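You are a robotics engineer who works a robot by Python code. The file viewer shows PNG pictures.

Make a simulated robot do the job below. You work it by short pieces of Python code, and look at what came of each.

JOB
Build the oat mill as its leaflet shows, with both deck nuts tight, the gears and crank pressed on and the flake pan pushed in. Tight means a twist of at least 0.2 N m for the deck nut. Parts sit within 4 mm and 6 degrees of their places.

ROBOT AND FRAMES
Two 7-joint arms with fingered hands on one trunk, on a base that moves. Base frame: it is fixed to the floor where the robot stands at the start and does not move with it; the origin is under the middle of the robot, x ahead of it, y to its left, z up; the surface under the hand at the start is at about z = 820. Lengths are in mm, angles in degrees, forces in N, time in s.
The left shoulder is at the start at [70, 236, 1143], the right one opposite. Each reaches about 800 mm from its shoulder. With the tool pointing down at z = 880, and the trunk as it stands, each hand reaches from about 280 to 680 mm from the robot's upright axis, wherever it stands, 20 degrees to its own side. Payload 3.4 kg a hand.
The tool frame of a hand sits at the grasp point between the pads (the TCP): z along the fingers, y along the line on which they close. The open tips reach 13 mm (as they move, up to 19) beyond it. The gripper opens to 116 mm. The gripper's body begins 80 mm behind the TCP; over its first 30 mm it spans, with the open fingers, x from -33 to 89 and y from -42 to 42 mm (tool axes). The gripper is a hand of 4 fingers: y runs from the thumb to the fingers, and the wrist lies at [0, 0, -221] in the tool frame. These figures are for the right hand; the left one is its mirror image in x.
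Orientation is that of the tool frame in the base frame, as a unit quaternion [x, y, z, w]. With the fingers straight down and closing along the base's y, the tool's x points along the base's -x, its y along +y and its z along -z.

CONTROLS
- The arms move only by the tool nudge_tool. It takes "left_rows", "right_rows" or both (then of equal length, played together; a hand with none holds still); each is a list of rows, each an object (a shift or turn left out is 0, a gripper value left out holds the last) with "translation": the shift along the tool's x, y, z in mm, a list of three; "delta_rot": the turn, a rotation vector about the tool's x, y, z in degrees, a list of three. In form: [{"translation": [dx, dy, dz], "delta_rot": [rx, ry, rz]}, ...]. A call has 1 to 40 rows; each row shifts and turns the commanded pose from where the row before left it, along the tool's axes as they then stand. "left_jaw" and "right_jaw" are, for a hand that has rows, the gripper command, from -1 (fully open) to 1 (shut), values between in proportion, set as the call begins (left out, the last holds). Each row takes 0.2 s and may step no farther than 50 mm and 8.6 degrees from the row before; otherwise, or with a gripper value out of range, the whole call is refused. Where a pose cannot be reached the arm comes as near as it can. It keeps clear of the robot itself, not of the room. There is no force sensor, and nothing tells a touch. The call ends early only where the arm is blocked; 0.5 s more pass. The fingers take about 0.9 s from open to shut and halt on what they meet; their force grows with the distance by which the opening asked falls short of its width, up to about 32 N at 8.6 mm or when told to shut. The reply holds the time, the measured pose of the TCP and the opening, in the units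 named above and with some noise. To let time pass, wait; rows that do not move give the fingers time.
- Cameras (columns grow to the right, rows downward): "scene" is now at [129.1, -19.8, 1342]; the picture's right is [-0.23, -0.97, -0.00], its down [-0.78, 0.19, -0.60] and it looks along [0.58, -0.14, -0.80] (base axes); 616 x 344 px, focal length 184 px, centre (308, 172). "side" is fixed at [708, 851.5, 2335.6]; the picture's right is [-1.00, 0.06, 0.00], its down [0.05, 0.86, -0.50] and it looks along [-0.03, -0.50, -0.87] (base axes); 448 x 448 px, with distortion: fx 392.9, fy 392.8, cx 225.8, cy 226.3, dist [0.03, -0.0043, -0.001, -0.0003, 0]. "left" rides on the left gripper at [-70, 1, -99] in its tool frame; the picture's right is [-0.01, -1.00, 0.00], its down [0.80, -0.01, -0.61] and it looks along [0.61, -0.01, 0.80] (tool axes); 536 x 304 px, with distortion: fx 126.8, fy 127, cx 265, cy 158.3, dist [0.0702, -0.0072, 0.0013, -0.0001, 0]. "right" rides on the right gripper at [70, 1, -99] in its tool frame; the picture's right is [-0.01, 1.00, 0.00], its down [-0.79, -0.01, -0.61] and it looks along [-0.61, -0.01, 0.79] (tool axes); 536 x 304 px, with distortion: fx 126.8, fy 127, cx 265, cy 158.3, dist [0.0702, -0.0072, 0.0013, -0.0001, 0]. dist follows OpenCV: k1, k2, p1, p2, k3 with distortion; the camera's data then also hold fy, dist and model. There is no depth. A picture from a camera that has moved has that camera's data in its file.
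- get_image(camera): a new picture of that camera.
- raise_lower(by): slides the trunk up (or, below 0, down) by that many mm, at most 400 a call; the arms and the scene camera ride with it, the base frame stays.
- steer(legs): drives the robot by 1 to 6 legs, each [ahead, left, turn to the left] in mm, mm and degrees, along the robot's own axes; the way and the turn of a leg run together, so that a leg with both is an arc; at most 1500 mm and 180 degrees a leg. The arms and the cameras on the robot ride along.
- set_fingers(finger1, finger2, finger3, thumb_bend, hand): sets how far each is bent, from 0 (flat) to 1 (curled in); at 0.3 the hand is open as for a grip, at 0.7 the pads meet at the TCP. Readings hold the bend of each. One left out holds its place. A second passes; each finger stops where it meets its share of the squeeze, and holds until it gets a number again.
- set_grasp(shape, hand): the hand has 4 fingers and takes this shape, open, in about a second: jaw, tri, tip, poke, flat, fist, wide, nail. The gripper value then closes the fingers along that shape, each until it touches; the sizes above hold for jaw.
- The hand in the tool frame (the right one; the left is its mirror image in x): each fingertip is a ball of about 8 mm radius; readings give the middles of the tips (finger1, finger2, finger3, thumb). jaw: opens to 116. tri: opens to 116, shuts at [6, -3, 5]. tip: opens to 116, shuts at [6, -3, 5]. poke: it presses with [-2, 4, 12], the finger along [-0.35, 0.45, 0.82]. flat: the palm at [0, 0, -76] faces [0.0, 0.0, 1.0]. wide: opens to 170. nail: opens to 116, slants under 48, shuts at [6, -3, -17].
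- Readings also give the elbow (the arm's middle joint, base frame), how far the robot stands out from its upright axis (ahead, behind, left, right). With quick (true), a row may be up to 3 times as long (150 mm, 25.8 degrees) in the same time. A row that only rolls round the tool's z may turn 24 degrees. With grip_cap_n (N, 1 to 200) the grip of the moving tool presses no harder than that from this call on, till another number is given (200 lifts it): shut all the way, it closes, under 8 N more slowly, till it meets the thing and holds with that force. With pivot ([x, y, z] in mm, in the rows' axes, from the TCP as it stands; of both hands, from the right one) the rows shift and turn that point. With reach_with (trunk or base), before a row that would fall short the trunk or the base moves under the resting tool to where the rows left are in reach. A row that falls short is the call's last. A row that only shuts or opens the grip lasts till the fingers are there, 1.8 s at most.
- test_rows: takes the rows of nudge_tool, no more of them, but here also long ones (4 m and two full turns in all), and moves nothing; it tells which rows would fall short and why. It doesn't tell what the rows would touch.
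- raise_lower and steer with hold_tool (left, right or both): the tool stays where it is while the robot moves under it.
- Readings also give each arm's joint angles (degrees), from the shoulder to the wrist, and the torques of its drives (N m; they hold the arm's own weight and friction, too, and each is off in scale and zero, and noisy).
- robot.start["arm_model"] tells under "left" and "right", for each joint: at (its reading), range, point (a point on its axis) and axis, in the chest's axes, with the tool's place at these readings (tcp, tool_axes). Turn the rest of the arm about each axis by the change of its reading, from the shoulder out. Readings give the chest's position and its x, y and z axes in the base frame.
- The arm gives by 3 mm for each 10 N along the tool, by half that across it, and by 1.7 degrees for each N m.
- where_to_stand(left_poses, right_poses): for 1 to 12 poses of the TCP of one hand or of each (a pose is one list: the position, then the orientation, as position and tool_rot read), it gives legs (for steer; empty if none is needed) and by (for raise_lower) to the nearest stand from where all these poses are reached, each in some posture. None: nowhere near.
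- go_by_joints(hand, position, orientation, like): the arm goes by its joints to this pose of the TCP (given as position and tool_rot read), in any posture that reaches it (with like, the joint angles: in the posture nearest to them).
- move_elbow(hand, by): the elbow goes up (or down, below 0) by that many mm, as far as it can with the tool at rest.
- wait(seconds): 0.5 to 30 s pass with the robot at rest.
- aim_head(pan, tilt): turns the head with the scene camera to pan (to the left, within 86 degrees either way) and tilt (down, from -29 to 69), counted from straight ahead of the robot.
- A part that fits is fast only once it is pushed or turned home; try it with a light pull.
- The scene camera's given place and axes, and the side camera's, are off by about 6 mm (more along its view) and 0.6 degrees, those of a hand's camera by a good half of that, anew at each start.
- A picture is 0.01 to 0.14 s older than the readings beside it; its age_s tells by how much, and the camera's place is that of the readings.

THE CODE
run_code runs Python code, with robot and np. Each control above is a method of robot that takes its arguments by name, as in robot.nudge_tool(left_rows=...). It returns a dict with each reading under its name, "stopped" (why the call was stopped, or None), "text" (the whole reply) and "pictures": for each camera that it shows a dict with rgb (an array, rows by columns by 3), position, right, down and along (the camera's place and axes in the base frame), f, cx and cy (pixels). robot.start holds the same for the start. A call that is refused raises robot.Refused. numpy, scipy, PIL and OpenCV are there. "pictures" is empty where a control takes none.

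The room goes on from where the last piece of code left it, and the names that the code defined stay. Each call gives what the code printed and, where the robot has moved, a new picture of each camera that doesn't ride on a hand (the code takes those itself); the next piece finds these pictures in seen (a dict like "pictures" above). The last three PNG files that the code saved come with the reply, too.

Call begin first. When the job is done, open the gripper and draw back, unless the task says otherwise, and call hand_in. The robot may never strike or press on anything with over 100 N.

Request:
begin()

```text
The code runs in /workdir/runs/start0.
clock: 0.0
left_position: [570.6, 14.4, 1092.3]
left_tool_rot: [0.0, 1.0, 0.001, -0.001]
left_finger_gap: 115.5
left_shape: jaw
left_bend: [0.3, 0.3, 0.3, 0.3]
left_fingertips: [[-19.5, 66.1, 4.8], [19.1, 66.1, 4.9], [19.7, -66.5, 4.5], [-18.7, -65.7, 5.8]]
left_joint angles: [108.0, -5.4, -86.8, 33.1, -81.2, 105.6, -49.8]
left_joint torques: [16.78, 1.55, 2.48, -0.76, -0.1, 0.04, 0.08]
left_elbow: [325.2, 180.9, 1229.2]
right_position: [383.9, -299.7, 1132.6]
right_tool_rot: [0.0, 1.0, 0.0, -0.001]
right_finger_gap: 115.9
right_shape: jaw
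right_bend: [0.3, 0.3, 0.3, 0.3]
right_fingertips: [[18.7, 66.0, 4.7], [-18.7, 65.0, 5.4], [-18.4, -65.7, 5.1], [18.9, -66.2, 4.9]]
right_joint angles: [-0.9, 136.3, 18.9, 109.4, -41.3, 87.5, 116.8]
right_joint torques: [6.11, 5.15, 3.76, -3.99, -0.02, 0.03, -0.01]
right_elbow: [98.7, -414.0, 1345.9]
trunk travel left (down, up): [-650.0, 290.0]
robot x, y, heading: [4.4, 0.8, -0.2]
stands out: [665.0, 263.0, 292.0, 496.0]
chest position: [3.1, -1.4, 1142.9]
chest axes: [[1.0, 0.0, -0.0027], [0.0, 1.0, 0.0012], [0.0027, -0.0012, 1.0]]
head pan, tilt: [-13.5, 52.9]
at 0 s; pictures: scene, side
```

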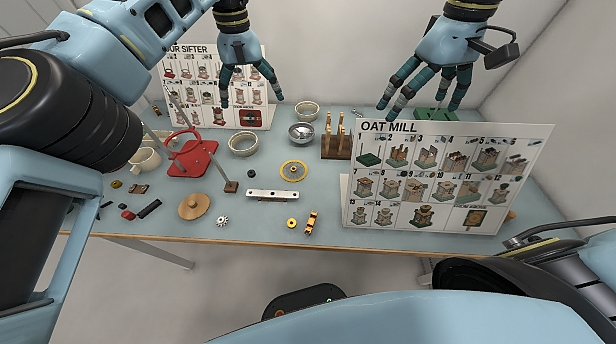

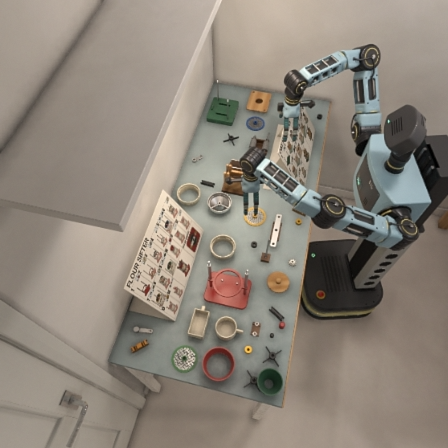

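```python
import numpy as np, cv2, os, json
from PIL import Image
print(robot.start.keys())
print(json.dumps(robot.start['arm_model'], default=lambda o: np.array(o).tolist()))
def save(rgb,name,s=2,crop=None):
    im=np.array(rgb)
    if crop is not None:
        x0,y0,x1,y1=crop; im=im[y0:y1,x0:x1]
    im=cv2.resize(im,None,fx=s,fy=s,interpolation=cv2.INTER_CUBIC)
    Image.fromarray(im).save(name)
P=robot.start['pictures']
print({k:{kk:vv for kk,vv in v.items() if kk!='rgb'} for k,v in P.items()})
save(P['scene']['rgb'],'a.png',5,(320,100,580,250))
save(P['side']['rgb'],'b.png',4,(100,60,350,420))
r=robot.get_image(camera='right')
print(r['text'])
save(r['pictures']['right']['rgb'],'c.png',3)
```

```text
dict_keys(['stopped', 'text', 'clock', 'left_position', 'left_tool_rot', 'left_finger_gap', 'left_shape', 'left_bend', 'left_fingertips', 'left_joint angles', 'left_joint torques', 'left_elbow', 'right_position', 'right_tool_rot', 'right_finger_gap', 'right_shape', 'right_bend', 'right_fingertips', 'right_joint angles', 'right_joint torques', 'right_elbow', 'trunk travel left (down, up)', 'robot x, y, heading', 'stands out', 'chest position', 'chest axes', 'head pan, tilt', 'pictures', 'arm_model'])
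{"left": {"at": [107.97, -5.43, -86.79, 33.07, -81.24, 105.63, -49.78], "range": [[-66.0, 170.0], [-23.0, 147.0], [-147.0, 147.0], [2.0, 144.0], [-164.0, 164.0], [-115.0, 115.0], [-172.0, 172.0]], "point": [[66.9, 170.6, 0.1], [66.9, 237.5, 0.0], [144.6, 229.8, 25.4], [322.6, 183.2, 85.4], [411.3, 145.3, 116.2], [562.9, 17.1, 172.6], [563.1, 17.0, 117.6]], "axis": [[0.0, -1.0, 0.0012], [-0.311, 0.0012, 0.9504], [-0.9461, 0.0942, -0.3097], [0.3055, -0.0568, -0.9505], [-0.7344, 0.6213, -0.2732], [0.6456, 0.7637, 0.0016], [-0.004, 0.0013, 1.0]], "slides": [false, false, false, false, false, false, false], "tcp": [563.8, 16.8, -48.8], "tool_axes": [[-1.0, -0.0002, -0.004], [-0.0002, 1.0, -0.0013], [0.004, -0.0013, -1.0]]}, "right": {"at": [-0.89, 136.29, 18.91, 109.39, -41.27, 87.47, 116.79], "range": [[-66.0, 170.0], [-23.0, 147.0], [-147.0, 147.0], [2.0, 144.0], [-164.0, 164.0], [-115.0, 115.0], [-172.0, 172.0]], "point": [[66.9, -167.8, 0.5], [66.9, -234.7, 0.6], [67.7, -291.3, 59.9], [96.7, -416.7, 204.5], [192.6, -389.4, 222.2], [376.7, -296.5, 213.8], [376.9, -296.5, 158.8]], "axis": [[0.0, -1.0, 0.0012], [-0.9999, 0.0, 0.0128], [0.0093, -0.6902, 0.7236], [-0.3157, 0.6846, 0.657], [0.8919, 0.4504, -0.0407], [-0.4509, 0.8926, -0.0028], [0.0044, -0.0009, -1.0]], "slides": [false, false, false, false, false, false, false], "tcp": [377.6, -296.7, -7.7], "tool_axes": [[-1.0, -0.0001, -0.0044], [-0.0001, 1.0, -0.0009], [0.0044, -0.0009, -1.0]]}}
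{'scene': {'position': array([ 129.1,  -19.8, 1342. ]), 'right': array([-2.335e-01, -9.724e-01, -6.000e-04]), 'down': array([-0.7774,  0.187 , -0.6006]), 'along': array([ 0.5841, -0.1398, -0.7996]), 'f': 184.4, 'cx': 308.0, 'cy': 172.0, 'age_s': 0.031}, 'right': {'position': array([ 314.2, -300.1, 1232.3]), 'right': array([0.0083, 1.    , 0.0023]), 'down': array([ 0.7947, -0.008 ,  0.6069]), 'along': array([ 0.6069, -0.0033, -0.7948]), 'f': 126.8, 'cx': 265.0, 'cy': 158.3, 'fy': 127.0, 'dist': array([ 0.0702, -0.0072,  0.0013, -0.0001,  0.    ]), 'model': 'radial', 'age_s': 0.036}, 'left': {'position': array([ 640.8,   12.5, 1190.4]), 'right': array([ 8.5e-03, -1.0e+00,  5.0e-04]), 'down': array([-0.7938, -0.0065,  0.6081]), 'along': array([-0.6081, -0.0055, -0.7939]), 'f': 126.8, 'cx': 265.0, 'cy': 158.3, 'fy': 127.0, 'dist': array([ 0.0702, -0.0072,  0.0013, -0.0001,  0.    ]), 'model': 'radial', 'age_s': 0.042}, 'side': {'position': array([ 708. ,  851.5, 2335.6]), 'right': array([-0.9981,  0.0615,  0.    ]), 'down': array([ 0.0533,  0.8645, -0.4998]), 'along': array([-0.0307, -0.4989, -0.8661]), 'f': 392.9, 'cx': 225.8, 'cy': 226.3, 'fy': 392.8, 'dist': array([ 0.03  , -0.0043, -0.001 , -0.0003,  0.    ]), 'model': 'radial', 'age_s': 0.063}}
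taken
at 0 s; pictures: a.png, b.png, c.png
```

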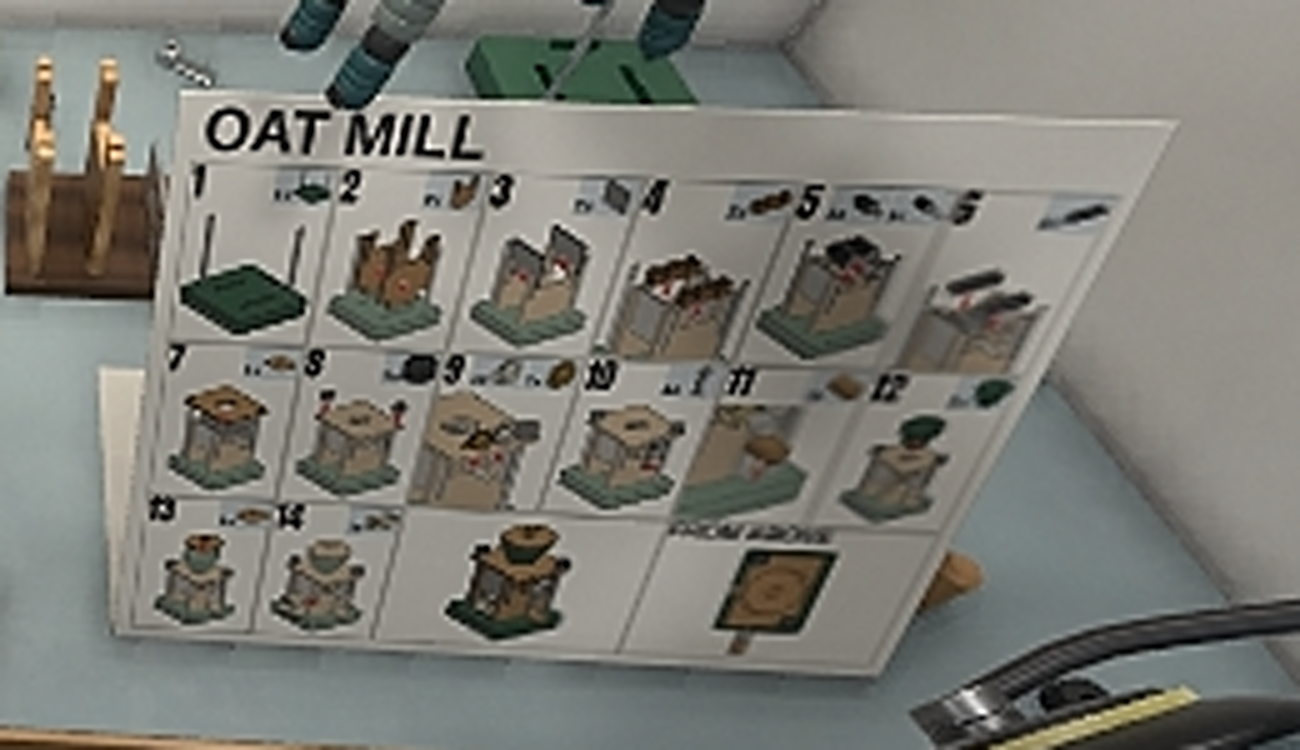

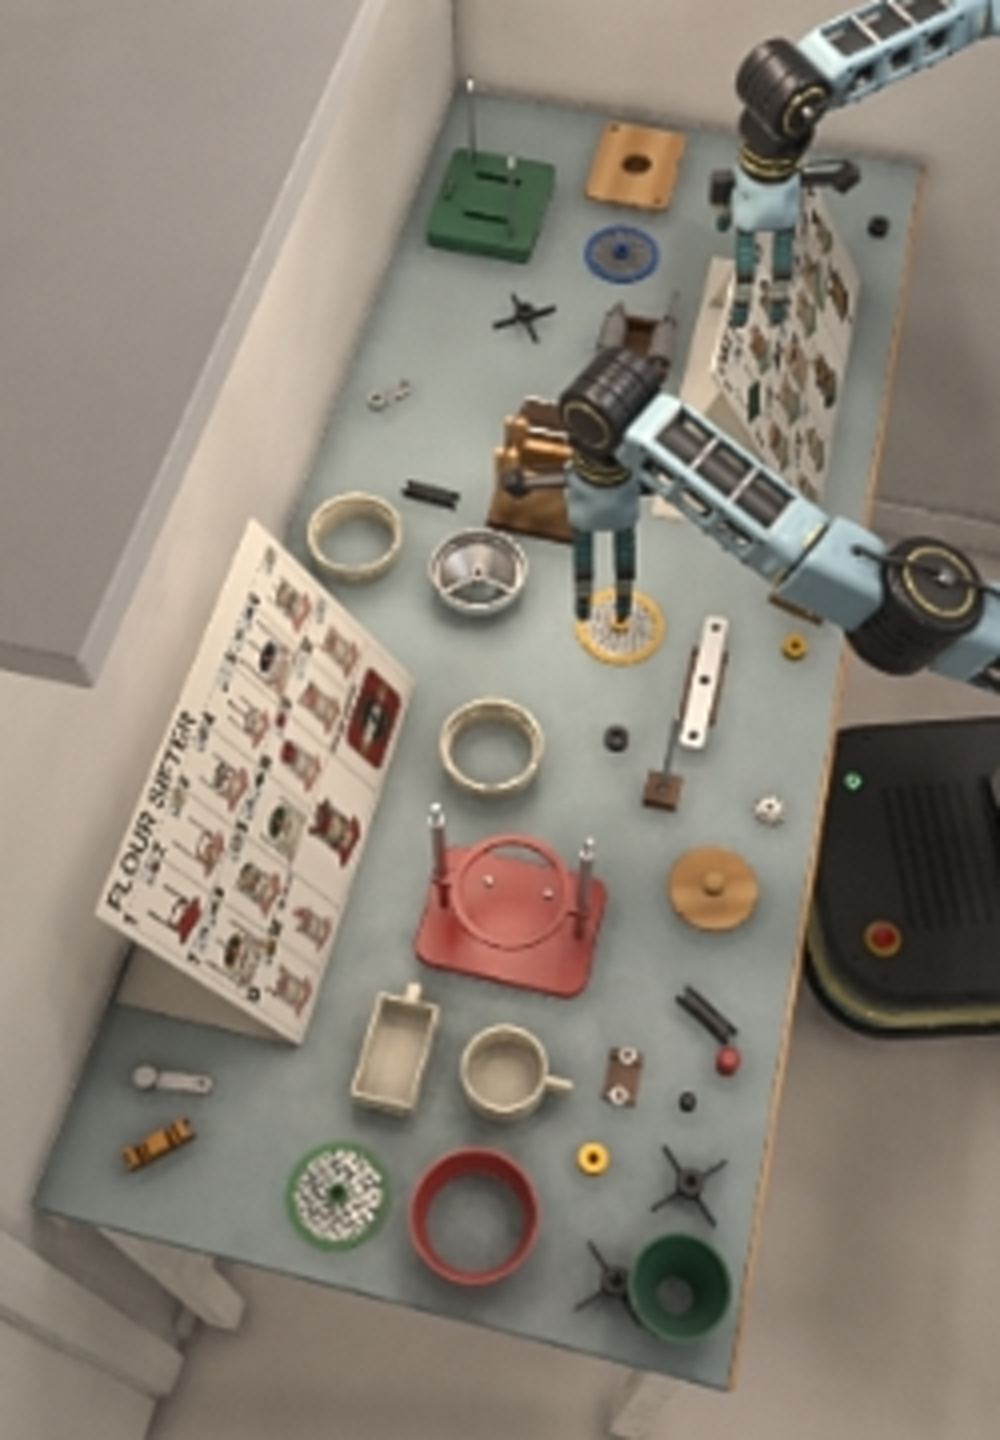

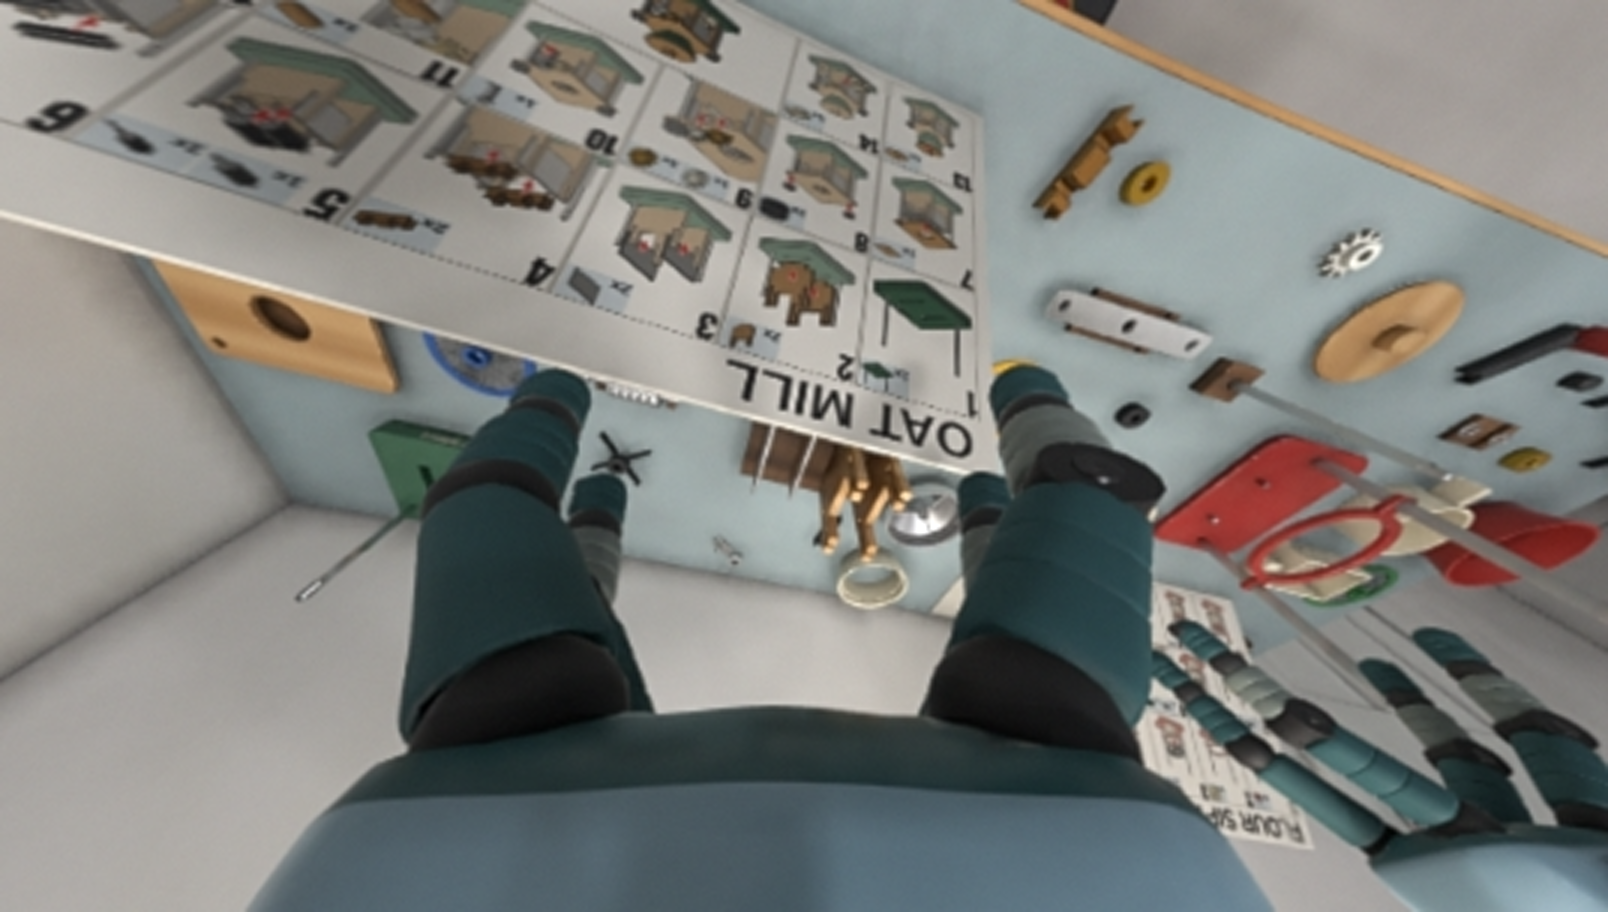

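```python
lib = r'''
import numpy as np, cv2, os, json, pickle
from PIL import Image
from scipy.spatial.transform import Rotation as Rot
def save(rgb,name,s=2,crop=None):
    im=np.array(rgb)
    if crop is not None:
        x0,y0,x1,y1=crop; im=im[y0:y1,x0:x1]
    im=cv2.resize(im,None,fx=s,fy=s,interpolation=cv2.INTER_CUBIC)
    Image.fromarray(im).save(name)
def camK(c):
    K=np.array([[c['f'],0,c['cx']],[0,c.get('fy',c['f']),c['cy']],[0,0,1.]])
    d=np.array(c.get('dist',np.zeros(5)),float)
    return K,d
def camR(c):
    R=np.array([c['right'],c['down'],c['along']],float).T
    u,s,vt=np.linalg.svd(R)
    return u@vt
def undist(c,uv):
    K,d=camK(c)
    uv=np.array(uv,float).reshape(-1,2)
    xd=(uv[:,0]-K[0,2])/K[0,0]; yd=(uv[:,1]-K[1,2])/K[1,1]
    x=xd.copy();y=yd.copy()
    k1,k2,p1,p2,k3=d
    for i in range(60):
        r2=x*x+y*y
        f=1+k1*r2+k2*r2*r2+k3*r2**3
        dx=2*p1*x*y+p2*(r2+2*x*x); dy=p1*(r2+2*y*y)+2*p2*x*y
        x=0.5*x+0.5*(xd-dx)/f; y=0.5*y+0.5*(yd-dy)/f
    return np.c_[x,y,np.ones(len(x))]
def ray(c,uv):
    v=undist(c,uv)@camR(c).T
    v/=np.linalg.norm(v,axis=1)[:,None]
    return v[0] if np.ndim(uv)==1 else v
def onz(c,uv,z=820.):
    v=ray(c,uv); p=np.array(c['position'],float)
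    if v.ndim==1: return p+v*(z-p[2])/v[2]
    return p+v*((z-p[2])/v[:,2])[:,None]
def onplane(c,uv,p0,n):
    v=ray(c,uv); p=np.array(c['position'],float); n=np.array(n,float)
    t=((np.array(p0)-p)@n)/(v@n)
    return p+v*(t if v.ndim==1 else t[:,None])
def proj(c,X):
    X=np.array(X,float); one=X.ndim==1
    X=X.reshape(-1,3)
    K,d=camK(c); q=(X-np.array(c['position']))@camR(c)
    z=np.where(q[:,2]>1e-3,q[:,2],np.nan)
    x=q[:,0]/z;y=q[:,1]/z
    k1,k2,p1,p2,k3=d
    r2=x*x+y*y
    r2=np.where(r2>7.5,np.nan,r2) if k1>0.05 else r2
    f=1+k1*r2+k2*r2*r2+k3*r2**3
    xd=x*f+2*p1*x*y+p2*(r2+2*x*x); yd=y*f+p1*(r2+2*y*y)+2*p2*x*y
    o=np.c_[xd*K[0,0]+K[0,2],yd*K[1,1]+K[1,2]]
    return o[0] if one else o
def tri(*obs):
    A=np.zeros((3,3));b=np.zeros(3)
    for c,uv in obs:
        v=ray(c,uv);M=np.eye(3)-np.outer(v,v);A+=M;b+=M@np.array(c['position'])
    X=np.linalg.solve(A,b)
    err=[np.linalg.norm(proj(c,X)-np.array(uv)) for c,uv in obs]
    return X,np.round(err,2)
def rect(c,o,ex,ey,w,h,res):
    # picture of the plane o+ex*i+ey*j, i in 0..w, j in 0..h (mm), res mm/px
    i,j=np.meshgrid(np.arange(0,w,res),np.arange(0,h,res))
    X=np.array(o,float)+i[...,None]*np.array(ex,float)+j[...,None]*np.array(ey,float)
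    uv=proj(c,X.reshape(-1,3)).reshape(i.shape+(2,)).astype(np.float32)
    uv=np.nan_to_num(uv,nan=-100)
    return cv2.remap(np.array(c['rgb']),uv[...,0].copy(),uv[...,1].copy(),cv2.INTER_CUBIC)
'''
open('lib1.py','w').write(lib); exec(lib)
np.set_printoptions(precision=1,suppress=True,linewidth=160)
S=P['scene'];D=P['side'];R0=P['right'];L0=P['left']
for uv in [(100+925/4,60+165/4),(100+730/4,60+1385/4),(100+38/4,60+1205/4),(100+460/4,60+92/4)]:
    print('table',onz(D,uv))
for uv in [(90,234),(430,251)]: print(onz(S,uv))
print('leaflet bottom',onz(S,(320+112/5,100+633/5)),onz(S,(320+880/5,100+678/5)))
print('leaf top L',tri((S,(320+182/5,100+90/5)),(R0,(998/3,476/3))))
print('green',onz(D,(100+492/4,60+205/4),840))
save(L0['rgb'],'a.png',3)
im=rect(D,(900,800,820),(0,-1,0),(-1,0,0),1600,800,1.0)
Image.fromarray(im).save('b.png')
```

```text
table [  35.7 -767.   820. ]
table [500.6 718.5 820. ]
table [1119.1  527.9  820. ]
table [ 657.6 -951.2  820. ]
[441.4 539.7 820. ]
[ 176.8 -366.9  820. ]
leaflet bottom [ 294.8 -161.7  820. ] [ 169.5 -572.5  820. ]
leaf top L (array([ 430.5, -202.6, 1087.2]), array([1.5, 2.3]))
green [ 626.6 -709.4  840. ]
at 0 s; pictures: a.png, b.png
```

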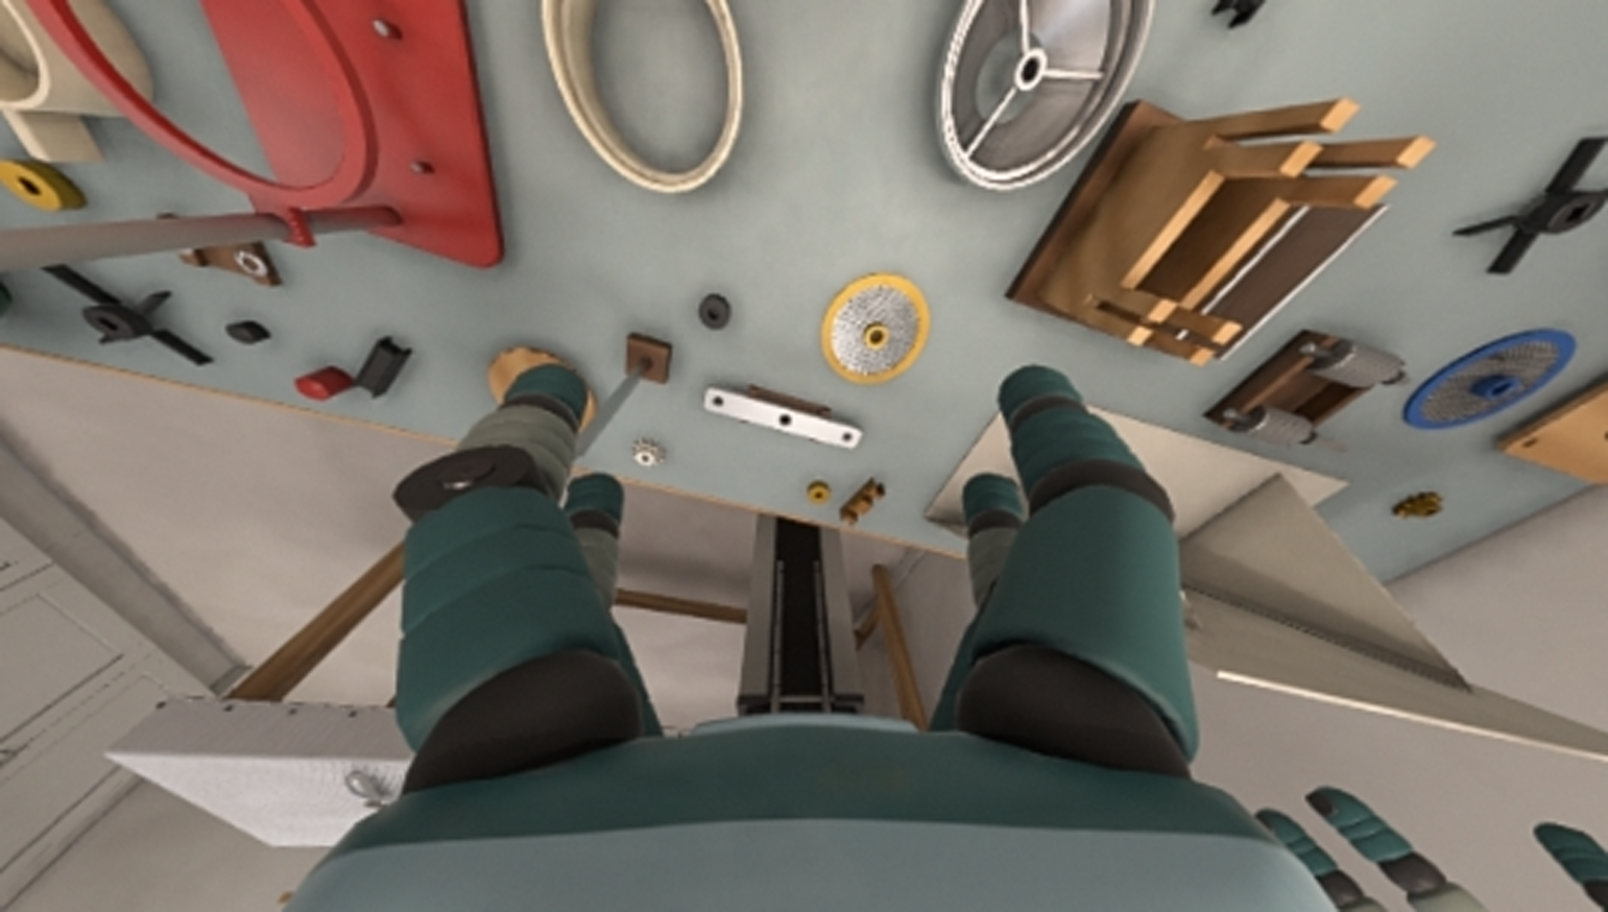

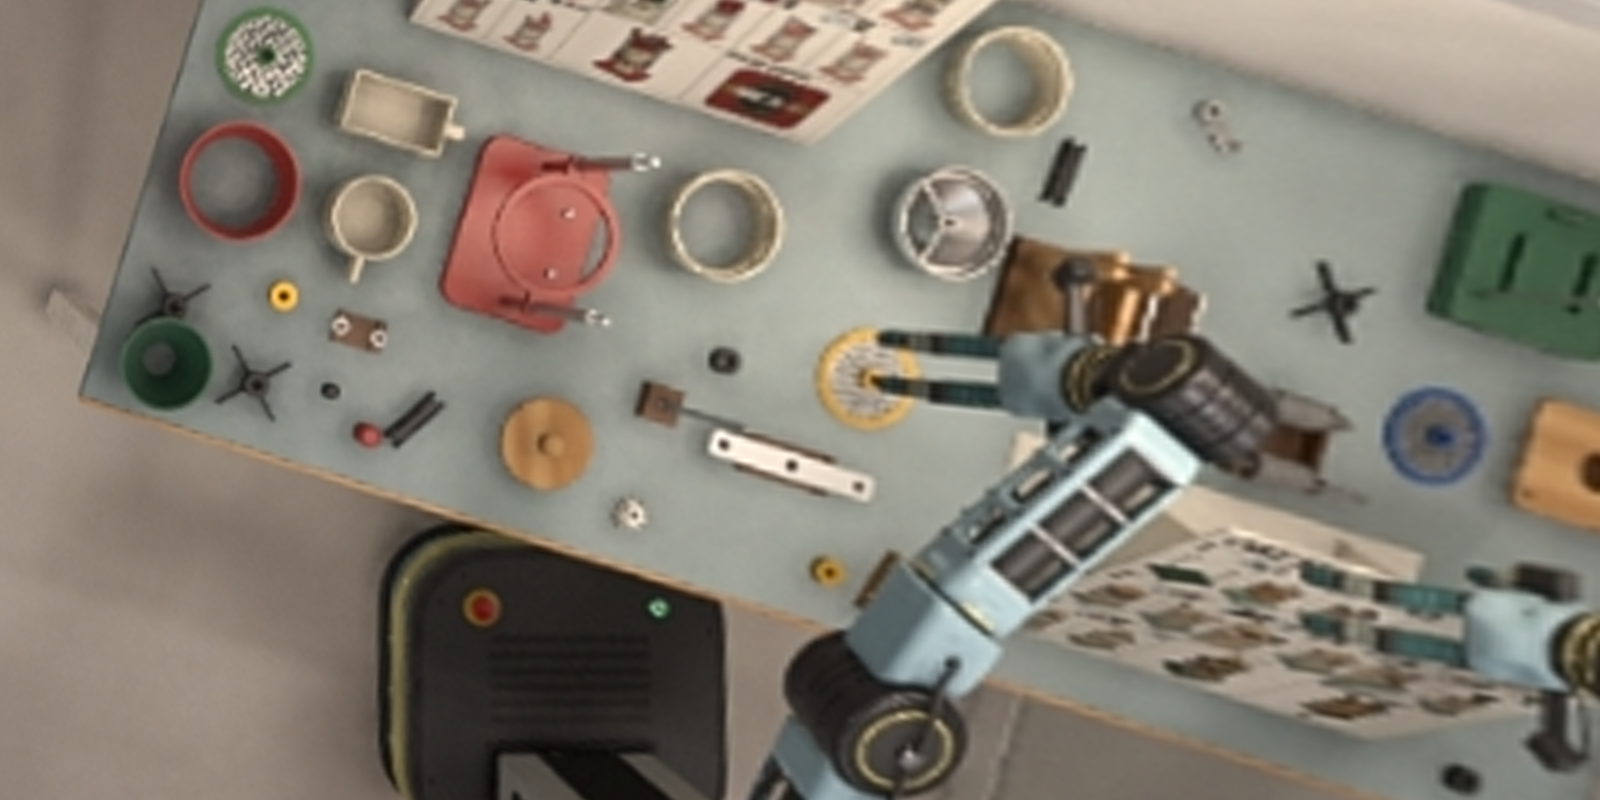

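```python
ims=[]
pics={}
for pan,tilt in [(-17,0),(-75,20),(60,25)]:
    r=robot.aim_head(pan=pan,tilt=tilt)
    print(r['pictures'].keys())
    c=r['pictures'].get('scene') or robot.get_image(camera='scene')['pictures']['scene']
    pics[(pan,tilt)]=c
    ims.append(c['rgb'])
print(r['text'])
save(np.vstack(ims),'a.png',2)
r=robot.aim_head(pan=-17,tilt=50)
```

```text
dict_keys([])
dict_keys([])
dict_keys([])
clock: 5.9
left_position: [570.8, 14.4, 1091.9]
left_tool_rot: [0.0, 1.0, 0.001, -0.001]
left_finger_gap: 115.5
left_shape: jaw
left_bend: [0.3, 0.3, 0.3, 0.3]
left_fingertips: [[-19.5, 66.1, 4.8], [19.1, 66.1, 4.9], [19.7, -66.5, 4.5], [-18.7, -65.7, 5.8]]
left_joint angles: [107.9, -5.6, -86.8, 32.7, -81.3, 105.7, -50.0]
left_joint torques: [16.72, 1.87, 2.45, -0.64, -0.09, 0.06, 0.09]
left_elbow: [327.5, 179.6, 1225.5]
right_position: [383.5, -299.4, 1132.8]
right_tool_rot: [0.0, 1.0, 0.0, -0.001]
right_finger_gap: 115.9
right_shape: jaw
right_bend: [0.3, 0.3, 0.3, 0.3]
right_fingertips: [[18.7, 66.0, 4.7], [-18.7, 65.0, 5.4], [-18.4, -65.7, 5.1], [18.9, -66.2, 4.9]]
right_joint angles: [-0.9, 136.3, 18.9, 109.4, -41.2, 87.5, 116.8]
right_joint torques: [6.19, 5.28, 3.9, -4.07, -0.01, 0.04, 0.0]
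right_elbow: [98.7, -414.0, 1345.9]
trunk travel left (down, up): [-650.0, 290.0]
robot x, y, heading: [4.4, 0.8, -0.2]
stands out: [666.0, 263.0, 292.0, 496.0]
chest position: [3.0, -1.4, 1142.9]
chest axes: [[1.0, 0.0, -0.0027], [0.0, 1.0, 0.0012], [0.0027, -0.0012, 1.0]]
head pan, tilt: [59.9, 24.9]
at 8 s; pictures: scene, side
```

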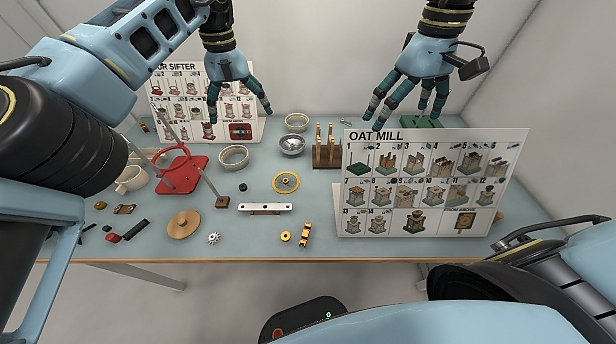

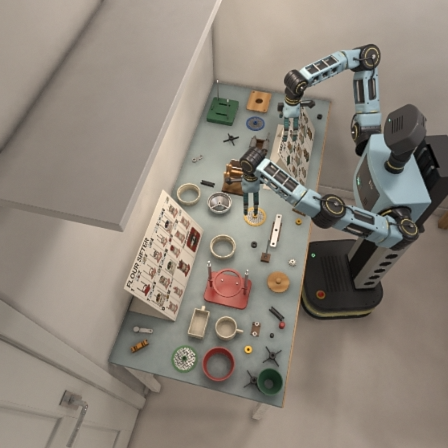

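```python
save(np.vstack(ims),'look.png',2)
```

```text
at 8 s; pictures: none, as the robot has not moved
```

View /workdir/runs/start0/look.png

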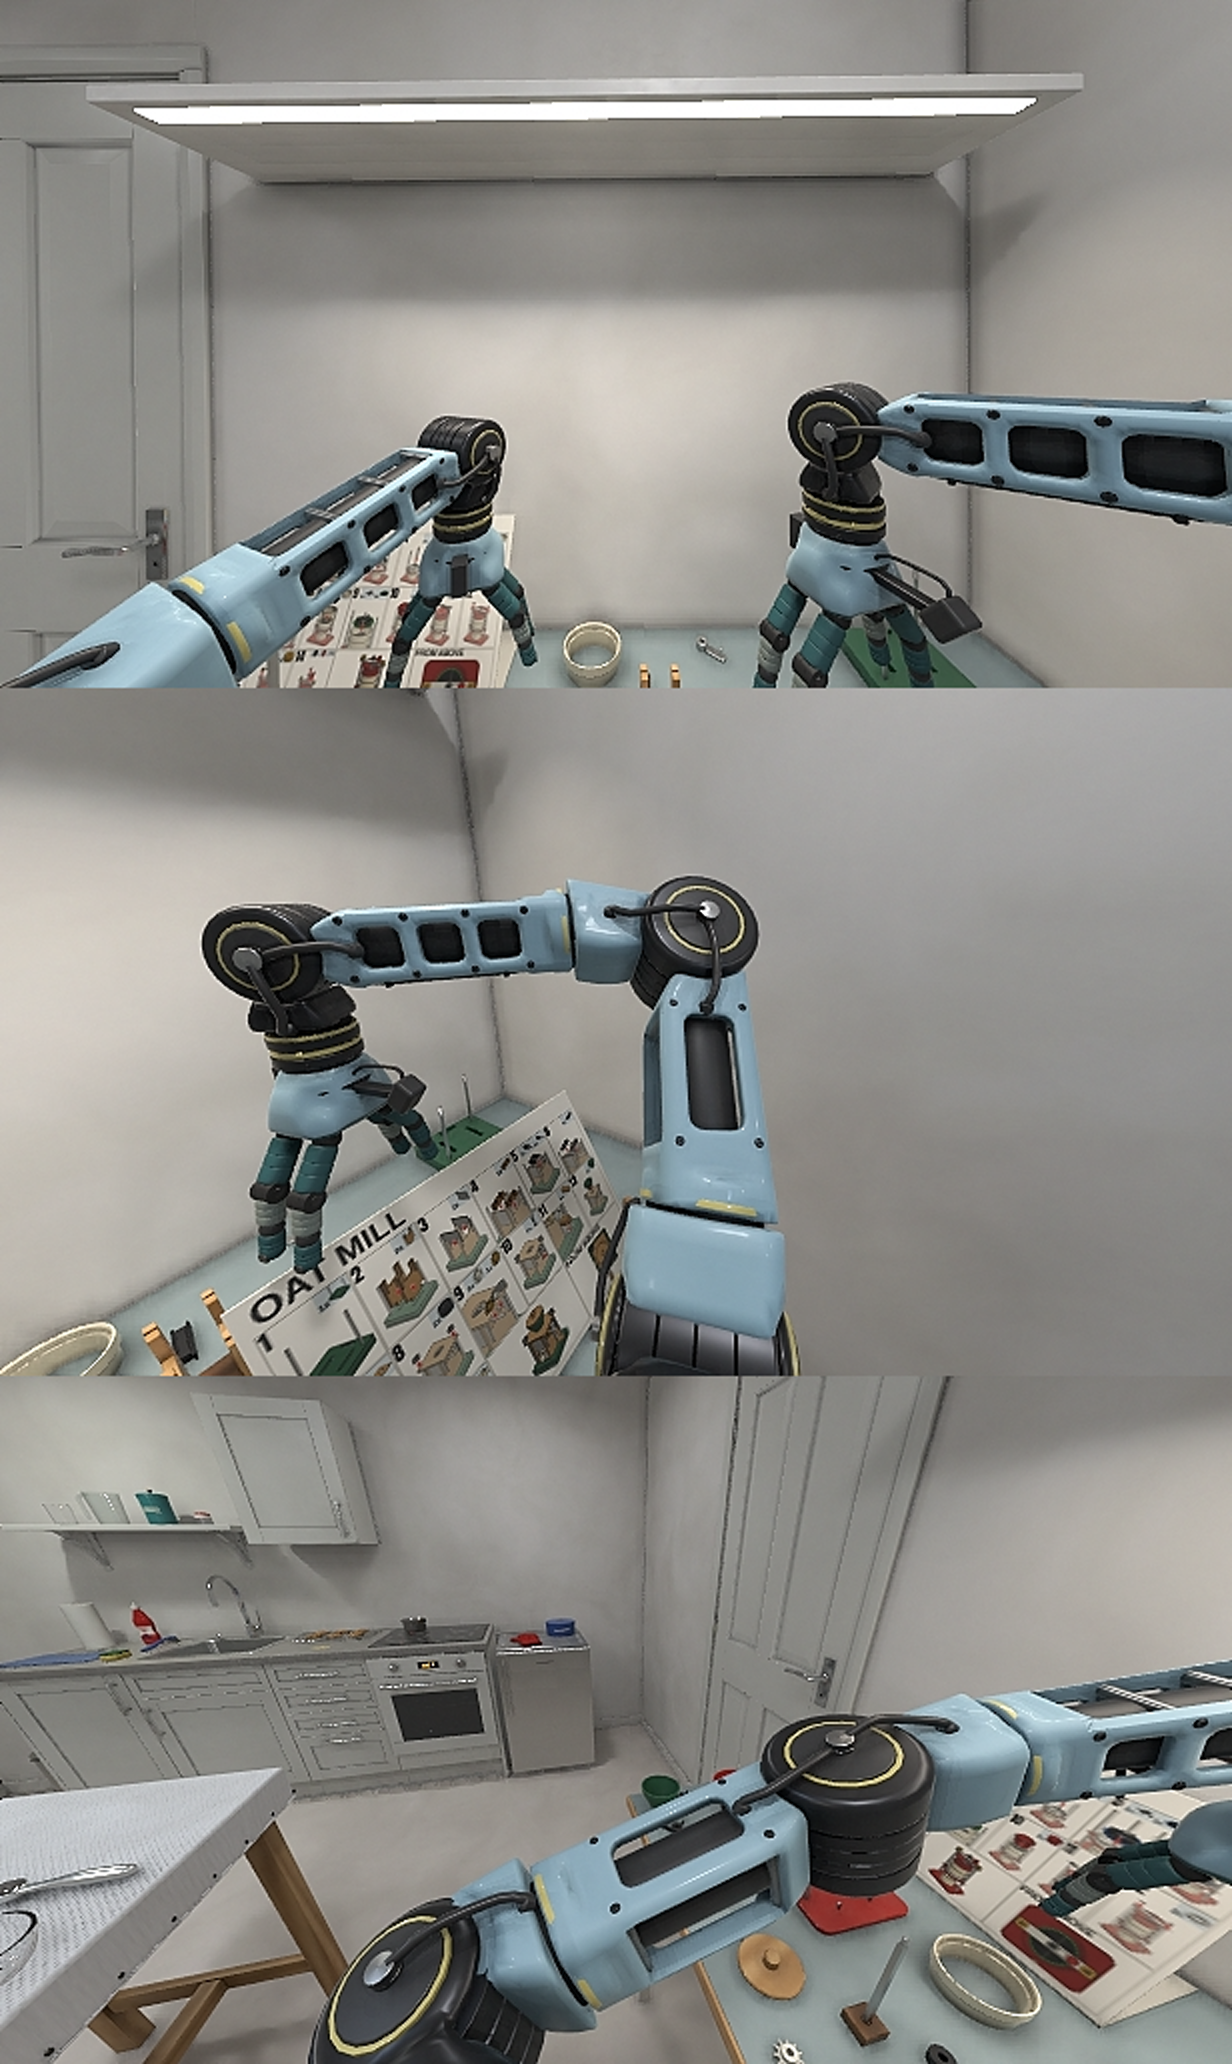

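```python
TH=np.radians(-17.2)
U=np.array([np.cos(TH),np.sin(TH),0]);V=np.array([-np.sin(TH),np.cos(TH),0]);Z=np.array([0,0,1.])
RT=np.c_[U,V,Z]
def toT(X): return np.array(X,float)@RT
def frT(X): return np.array(X,float)@RT.T
c0=pics[(-17,0)];c1=pics[(-75,20)];c2=pics[(60,25)]
X,e=tri((c0,(88/2,88/2)),(D,(124,220)));print('shelf corner',toT(X),e)
for z in (750,820,900,1000):
    print(z,toT(onz(c2,(140,197),z)),toT(onz(c2,(0,(1815-1376)/2),z)),toT(onz(c2,(0,(2030-1376)/2),z)))
X,e=tri((c2,(140,197)),(L0,(108/3,753/3)));print('back table corner',toT(X),e)
X,e=tri((c2,(140,197)),(L0,(160/3,703/3)));print('back table corner',toT(X),e)
print('corner',toT(onz(c1,(505/2,(1097-688)/2))))
for uv in [(100+925/4,60+165/4),(100+730/4,60+1385/4),(100+38/4,60+1205/4),(100+460/4,60+92/4)]:
    print('table',toT(onz(D,uv)))
print('leaflet bottom',toT(onz(S,(320+112/5,100+633/5))),toT(onz(S,(320+880/5,100+678/5))))
print('leaf top L',toT(tri((S,(320+182/5,100+90/5)),(R0,(998/3,476/3)))[0]))
save(D['rgb'],'a.png',3)
im=rect(D,frT((950,850,820)),-V,-U,1650,750,1.0)
Image.fromarray(im).save('b.png')
```

```text
shelf corner [ 660.3  745.8 1785.4] [2.1 2.6]
750 [-748.  1319.6  750. ] [-1346.1  1234.4   750. ] [-740.1  600.9  750. ]
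820 [-657.6 1186.4  820. ] [-1189.8  1110.6   820. ] [-650.5  546.8  820. ]
900 [-554.2 1034.1  900. ] [-1011.2   969.    900. ] [-548.2  485.   900. ]
1000 [-425.   843.8 1000. ] [-788.   792.1 1000. ] [-420.2  407.7 1000. ]
back table corner [-607.2 1117.5  862.8] [1.2 2.5]
back table corner [-685.3 1209.7  780. ] [4.3 8.6]
corner [ 917.4 -723.9  820. ]
table [ 260.9 -722.1  820. ]
table [265.7 834.3 820. ]
table [912.9 835.2 820. ]
table [ 909.4 -714.2  820. ]
leaflet bottom [329.5 -67.3 820. ] [ 331.2 -496.8  820. ]
leaf top L [ 471.2  -66.2 1087.2]
at 8 s; pictures: a.png, b.png
```

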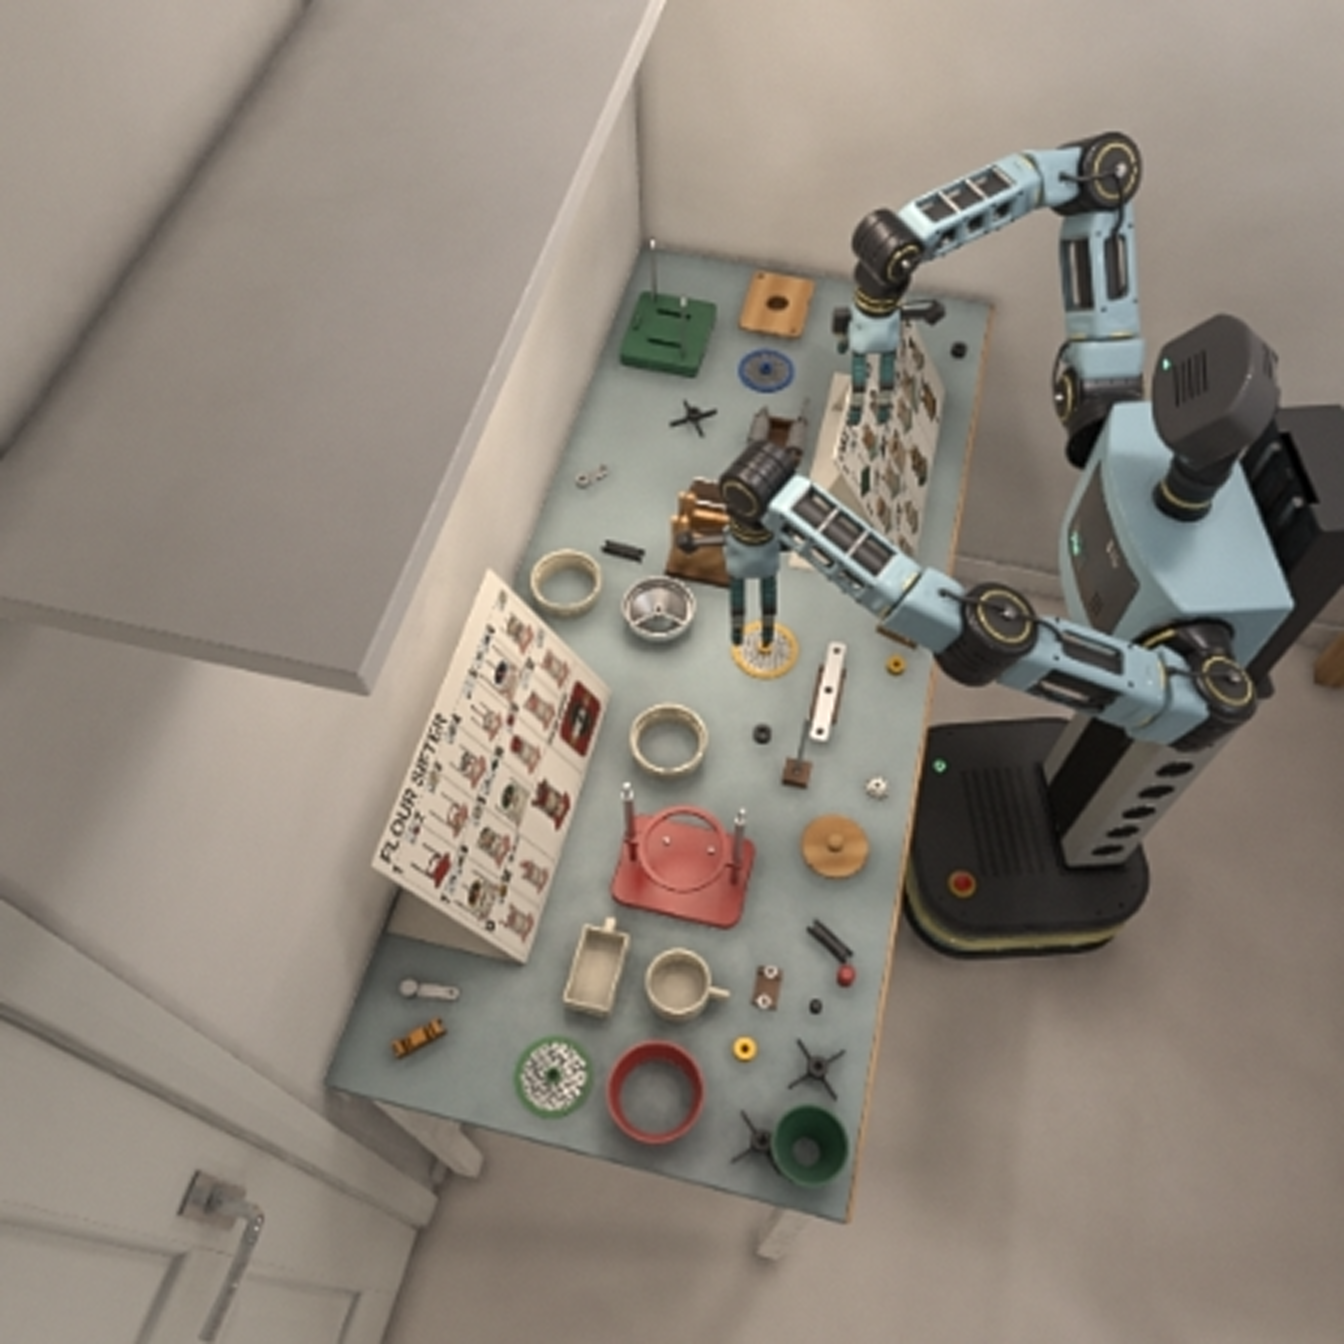

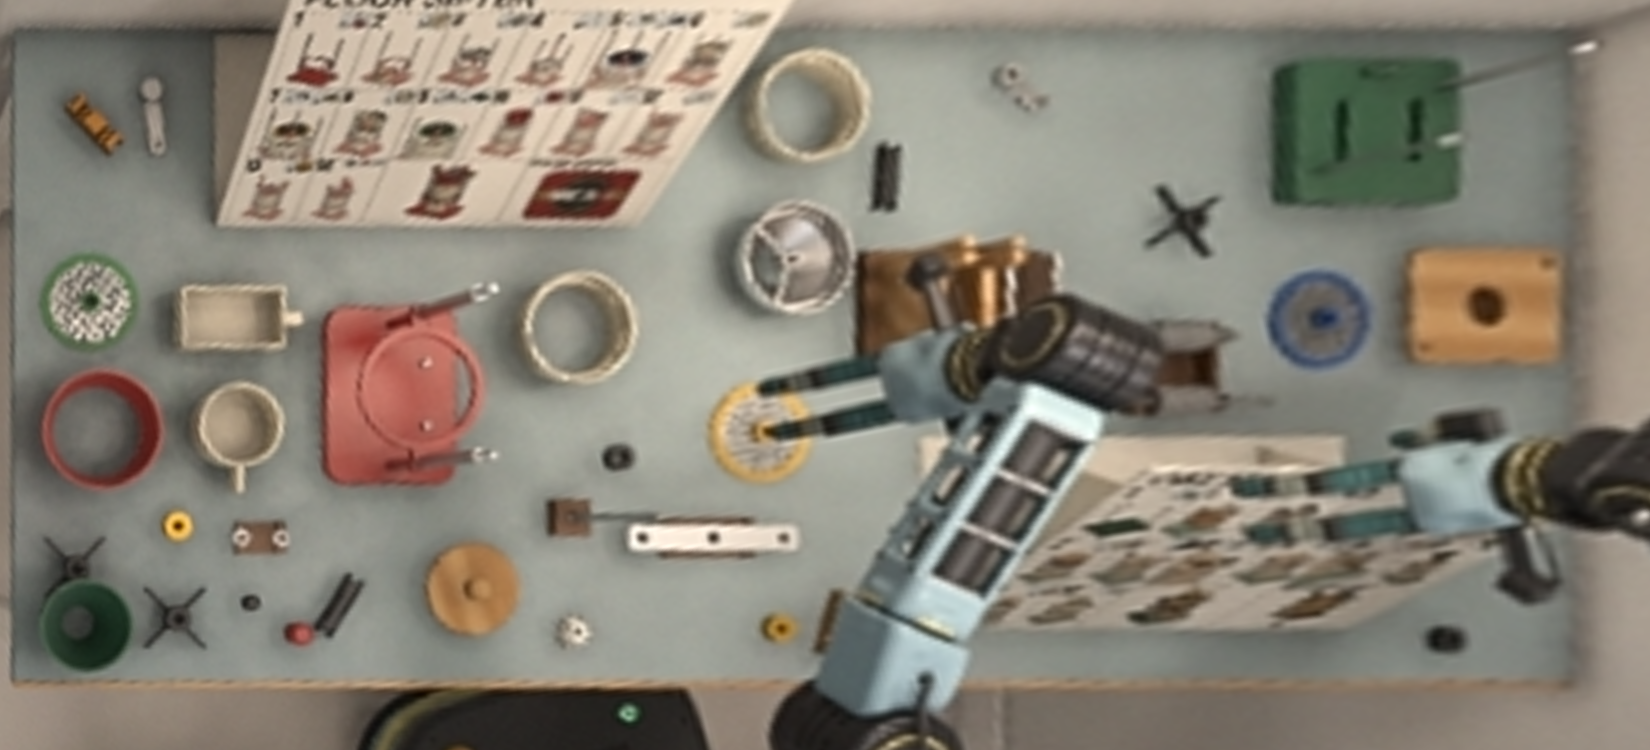

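```python
lib2 = r'''
TH=np.radians(-17.2)
U=np.array([np.cos(TH),np.sin(TH),0]);V=np.array([-np.sin(TH),np.cos(TH),0]);Z=np.array([0,0,1.])
RT=np.c_[U,V,Z]
def toT(X): return np.array(X,float)@RT
def frT(X): return np.array(X,float)@RT.T
def camT(c):
    d=dict(c)
    for k in ('position','right','down','along'): d[k]=toT(c[k])
    return d
ST={}
CMD={}
def upd(r):
    for k,v in r.items():
        if k not in('pictures',): ST[k]=v
    if r.get('stopped'): print('STOPPED:',r['stopped'])
    return r
def pose(h):
    return toT(ST[h+'_position']), RT.T@Rot.from_quat(ST[h+'_tool_rot']).as_matrix()
def sync(h=None):
    for k in ([h] if h else ['left','right']): CMD[k]=pose(k)
def rz(a): return Rot.from_euler('z',a,degrees=True).as_matrix()
def ry(a): return Rot.from_euler('y',a,degrees=True).as_matrix()
def rx(a): return Rot.from_euler('x',a,degrees=True).as_matrix()
RD=np.diag([-1.,1,-1])
def down(yaw=0): return rz(yaw)@RD
def frame(z,x=None,y=None):
    z=np.array(z,float);z/=np.linalg.norm(z)
    if x is not None:
        x=np.array(x,float);x=x-z*(x@z);x/=np.linalg.norm(x);y=np.cross(z,x)
    else:
        y=np.array(y,float);y=y-z*(y@z);y/=np.linalg.norm(y);x=np.cross(y,z)
    return np.c_[x,y,z]
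def rv(R): return np.degrees(Rot.from_matrix(R).as_rotvec())
def Rv(v): return Rot.from_rotvec(np.radians(np.array(v,float))).as_matrix()
def mkrows(p0,R0,way,step=40,ang=8):
    rows=[];poses=[]
    for p1,R1 in way:
        p1=p0 if p1 is None else np.array(p1,float); R1=R0 if R1 is None else R1
        w=rv(R0.T@R1)
        n=int(max(1,np.ceil(np.linalg.norm(p1-p0)/step-1e-9),np.ceil(np.linalg.norm(w)/ang-1e-9)))
        for i in range(n):
            Ri=R0@Rv(w*i/n)
            rows.append({'translation':[float(a) for a in Ri.T@((p1-p0)/n)],'delta_rot':[float(a) for a in w/n]})
            poses.append((p0+(p1-p0)*(i+1)/n,R0@Rv(w*(i+1)/n)))
        p0,R0=p1,R1
    return rows,poses
def err(h):
    p,R=pose(h);pc,Rc=CMD[h]
    return p-pc, rv(R@Rc.T)
def path(h,way,step=40,ang=8,jaw=None,cap=None,quiet=False,**kw):
    rows,poses=mkrows(*CMD[h],way,step,ang)
    for i in range(0,len(rows),40):
        a={h+'_rows':rows[i:i+40]}
        if jaw is not None: a[h+'_jaw']=float(jaw)
        if cap is not None: a['grip_cap_n']=cap
        r=upd(robot.nudge_tool(**a,**kw))
        CMD[h]=poses[min(i+40,len(rows))-1]
        if r.get('stopped'):
            print(r['text'].split('clock')[0]); print('pose',pose(h)[0],'aim',CMD[h][0]); sync(h); raise RuntimeError('stopped')
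    e=err(h)
    if not quiet: print(h,'at',pose(h)[0],'err',e[0],e[1],'gap',ST[h+'_finger_gap'],'t',ST['clock'])
    return r
def go(h,p=None,R=None,**kw): return path(h,[(p,R)],**kw)
def rel(h,d,**kw): return path(h,[(CMD[h][0]+np.array(d,float),None)],**kw)
def test(h,way,step=40,ang=8):
    rows,poses=mkrows(*CMD[h],way,1e4,179)
    r=robot.test_rows(**{h+'_rows':rows}); print(r['text'].split('clock')[0]); return r
def quat(R): return [float(a) for a in Rot.from_matrix(RT@R).as_quat()]
PICS=[]
def pic(cam):
    r=robot.get_image(camera=cam); c=camT(r['pictures'][cam]); c['name']=cam; c['id']=len(PICS)
    if cam in('left','right'): c['tcp']=pose(cam)
    PICS.append(c); return c
def base():
    x,y,hd=ST['robot x, y, heading']; p=toT([x,y,0]); return np.array([p[0],p[1],hd-np.degrees(TH)])
def info():
    print('base',base(),'chest z',ST['chest position'][2],'travel',ST['trunk travel left (down, up)'],'t',ST['clock'])
    for h in('left','right'):
        p,R=pose(h);print(h,p,'z',np.round(R[:,2],3).tolist(),'x',np.round(R[:,0],3).tolist(),'elbow',toT(ST[h+'_elbow']),'q',ST[h+'_joint angles'],'gap',ST[h+'_finger_gap'],ST[h+'_shape'])
def lift(by):
    r=upd(robot.raise_lower(by=float(by))); sync(); return r
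def drive(u,v,hd=0,**kw):
    b=base(); d=rz(-b[2])@np.array([u-b[0],v-b[1],0])
    legs=[]
    if np.linalg.norm(d)>2: legs.append([float(d[0]),float(d[1]),0])
    if abs(hd-b[2])>0.5: legs.append([0,0,float(hd-b[2])])
    if legs: r=upd(robot.steer(legs=legs,**kw))
    sync(); print('base',base())
'''
open('lib2.py','w').write(lib2); exec(lib2)
upd(robot.wait(seconds=0.5)); sync(); info()
r=lift(120); info(); print(r['text'])
```

```text
base [ 4.   2.1 17. ] chest z 1142.9 travel [-650.0, 290.0] t 8.3
left [ 541.   182.5 1091.9] z [-0.003, 0.001, -1.0] x [-0.955, -0.296, 0.002] elbow [ 259.7  268.4 1225.5] q [107.9, -5.6, -86.8, 32.7, -81.3, 105.7, -50.0] gap 115.5 jaw
right [ 454.8 -172.6 1132.8] z [-0.002, -0.001, -1.0] x [-0.955, -0.296, 0.002] elbow [ 216.7 -366.3 1345.9] q [-0.8, 136.3, 18.9, 109.4, -41.2, 87.5, 116.8] gap 115.9 jaw
base [ 4.   2.1 17. ] chest z 1264.4 travel [-770.0, 170.0] t 10.4
left [ 541.1  182.3 1210. ] z [-0.004, 0.001, -1.0] x [-0.955, -0.296, 0.004] elbow [ 258.9  269.1 1347.9] q [108.1, -5.6, -87.1, 32.7, -81.0, 105.7, -50.0] gap 115.5 jaw
right [ 454.5 -172.6 1252.5] z [-0.003, 0.001, -1.0] x [-0.955, -0.296, 0.002] elbow [ 219.3 -372.8 1469.9] q [-0.9, 136.4, 18.8, 109.4, -41.1, 87.5, 116.7] gap 115.9 jaw
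clock: 10.4
left_position: [570.8, 14.1, 1210.0]
left_tool_rot: [0.0, 1.0, 0.001, -0.002]
left_finger_gap: 115.5
left_shape: jaw
left_bend: [0.3, 0.3, 0.3, 0.3]
left_fingertips: [[-19.5, 66.1, 4.8], [19.1, 66.1, 4.9], [19.7, -66.5, 4.5], [-18.7, -65.7, 5.8]]
left_joint angles: [108.1, -5.6, -87.1, 32.7, -81.0, 105.7, -50.0]
left_joint torques: [17.21, 2.02, 2.47, -0.4, -0.07, 0.09, 0.08]
left_elbow: [326.9, 180.5, 1347.9]
right_position: [383.1, -299.3, 1252.5]
right_tool_rot: [0.0, 1.0, 0.001, -0.001]
right_finger_gap: 115.9
right_shape: jaw
right_bend: [0.3, 0.3, 0.3, 0.3]
right_fingertips: [[18.7, 66.0, 4.7], [-18.7, 65.0, 5.4], [-18.4, -65.7, 5.1], [18.9, -66.2, 4.9]]
right_joint angles: [-0.9, 136.4, 18.8, 109.4, -41.1, 87.5, 116.7]
right_joint torques: [5.85, 5.68, 4.15, -4.27, 0.05, 0.08, -0.04]
right_elbow: [99.2, -421.0, 1469.9]
trunk travel left (down, up): [-770.0, 170.0]
robot x, y, heading: [4.4, 0.8, -0.2]
stands out: [666.0, 263.0, 292.0, 497.0]
chest position: [1.5, -0.6, 1264.4]
chest axes: [[1.0, 0.0, -0.0028], [0.0, 1.0, 0.0014], [0.0028, -0.0014, 1.0]]
head pan, tilt: [-16.9, 50.0]
at 10 s; pictures: scene, side
```

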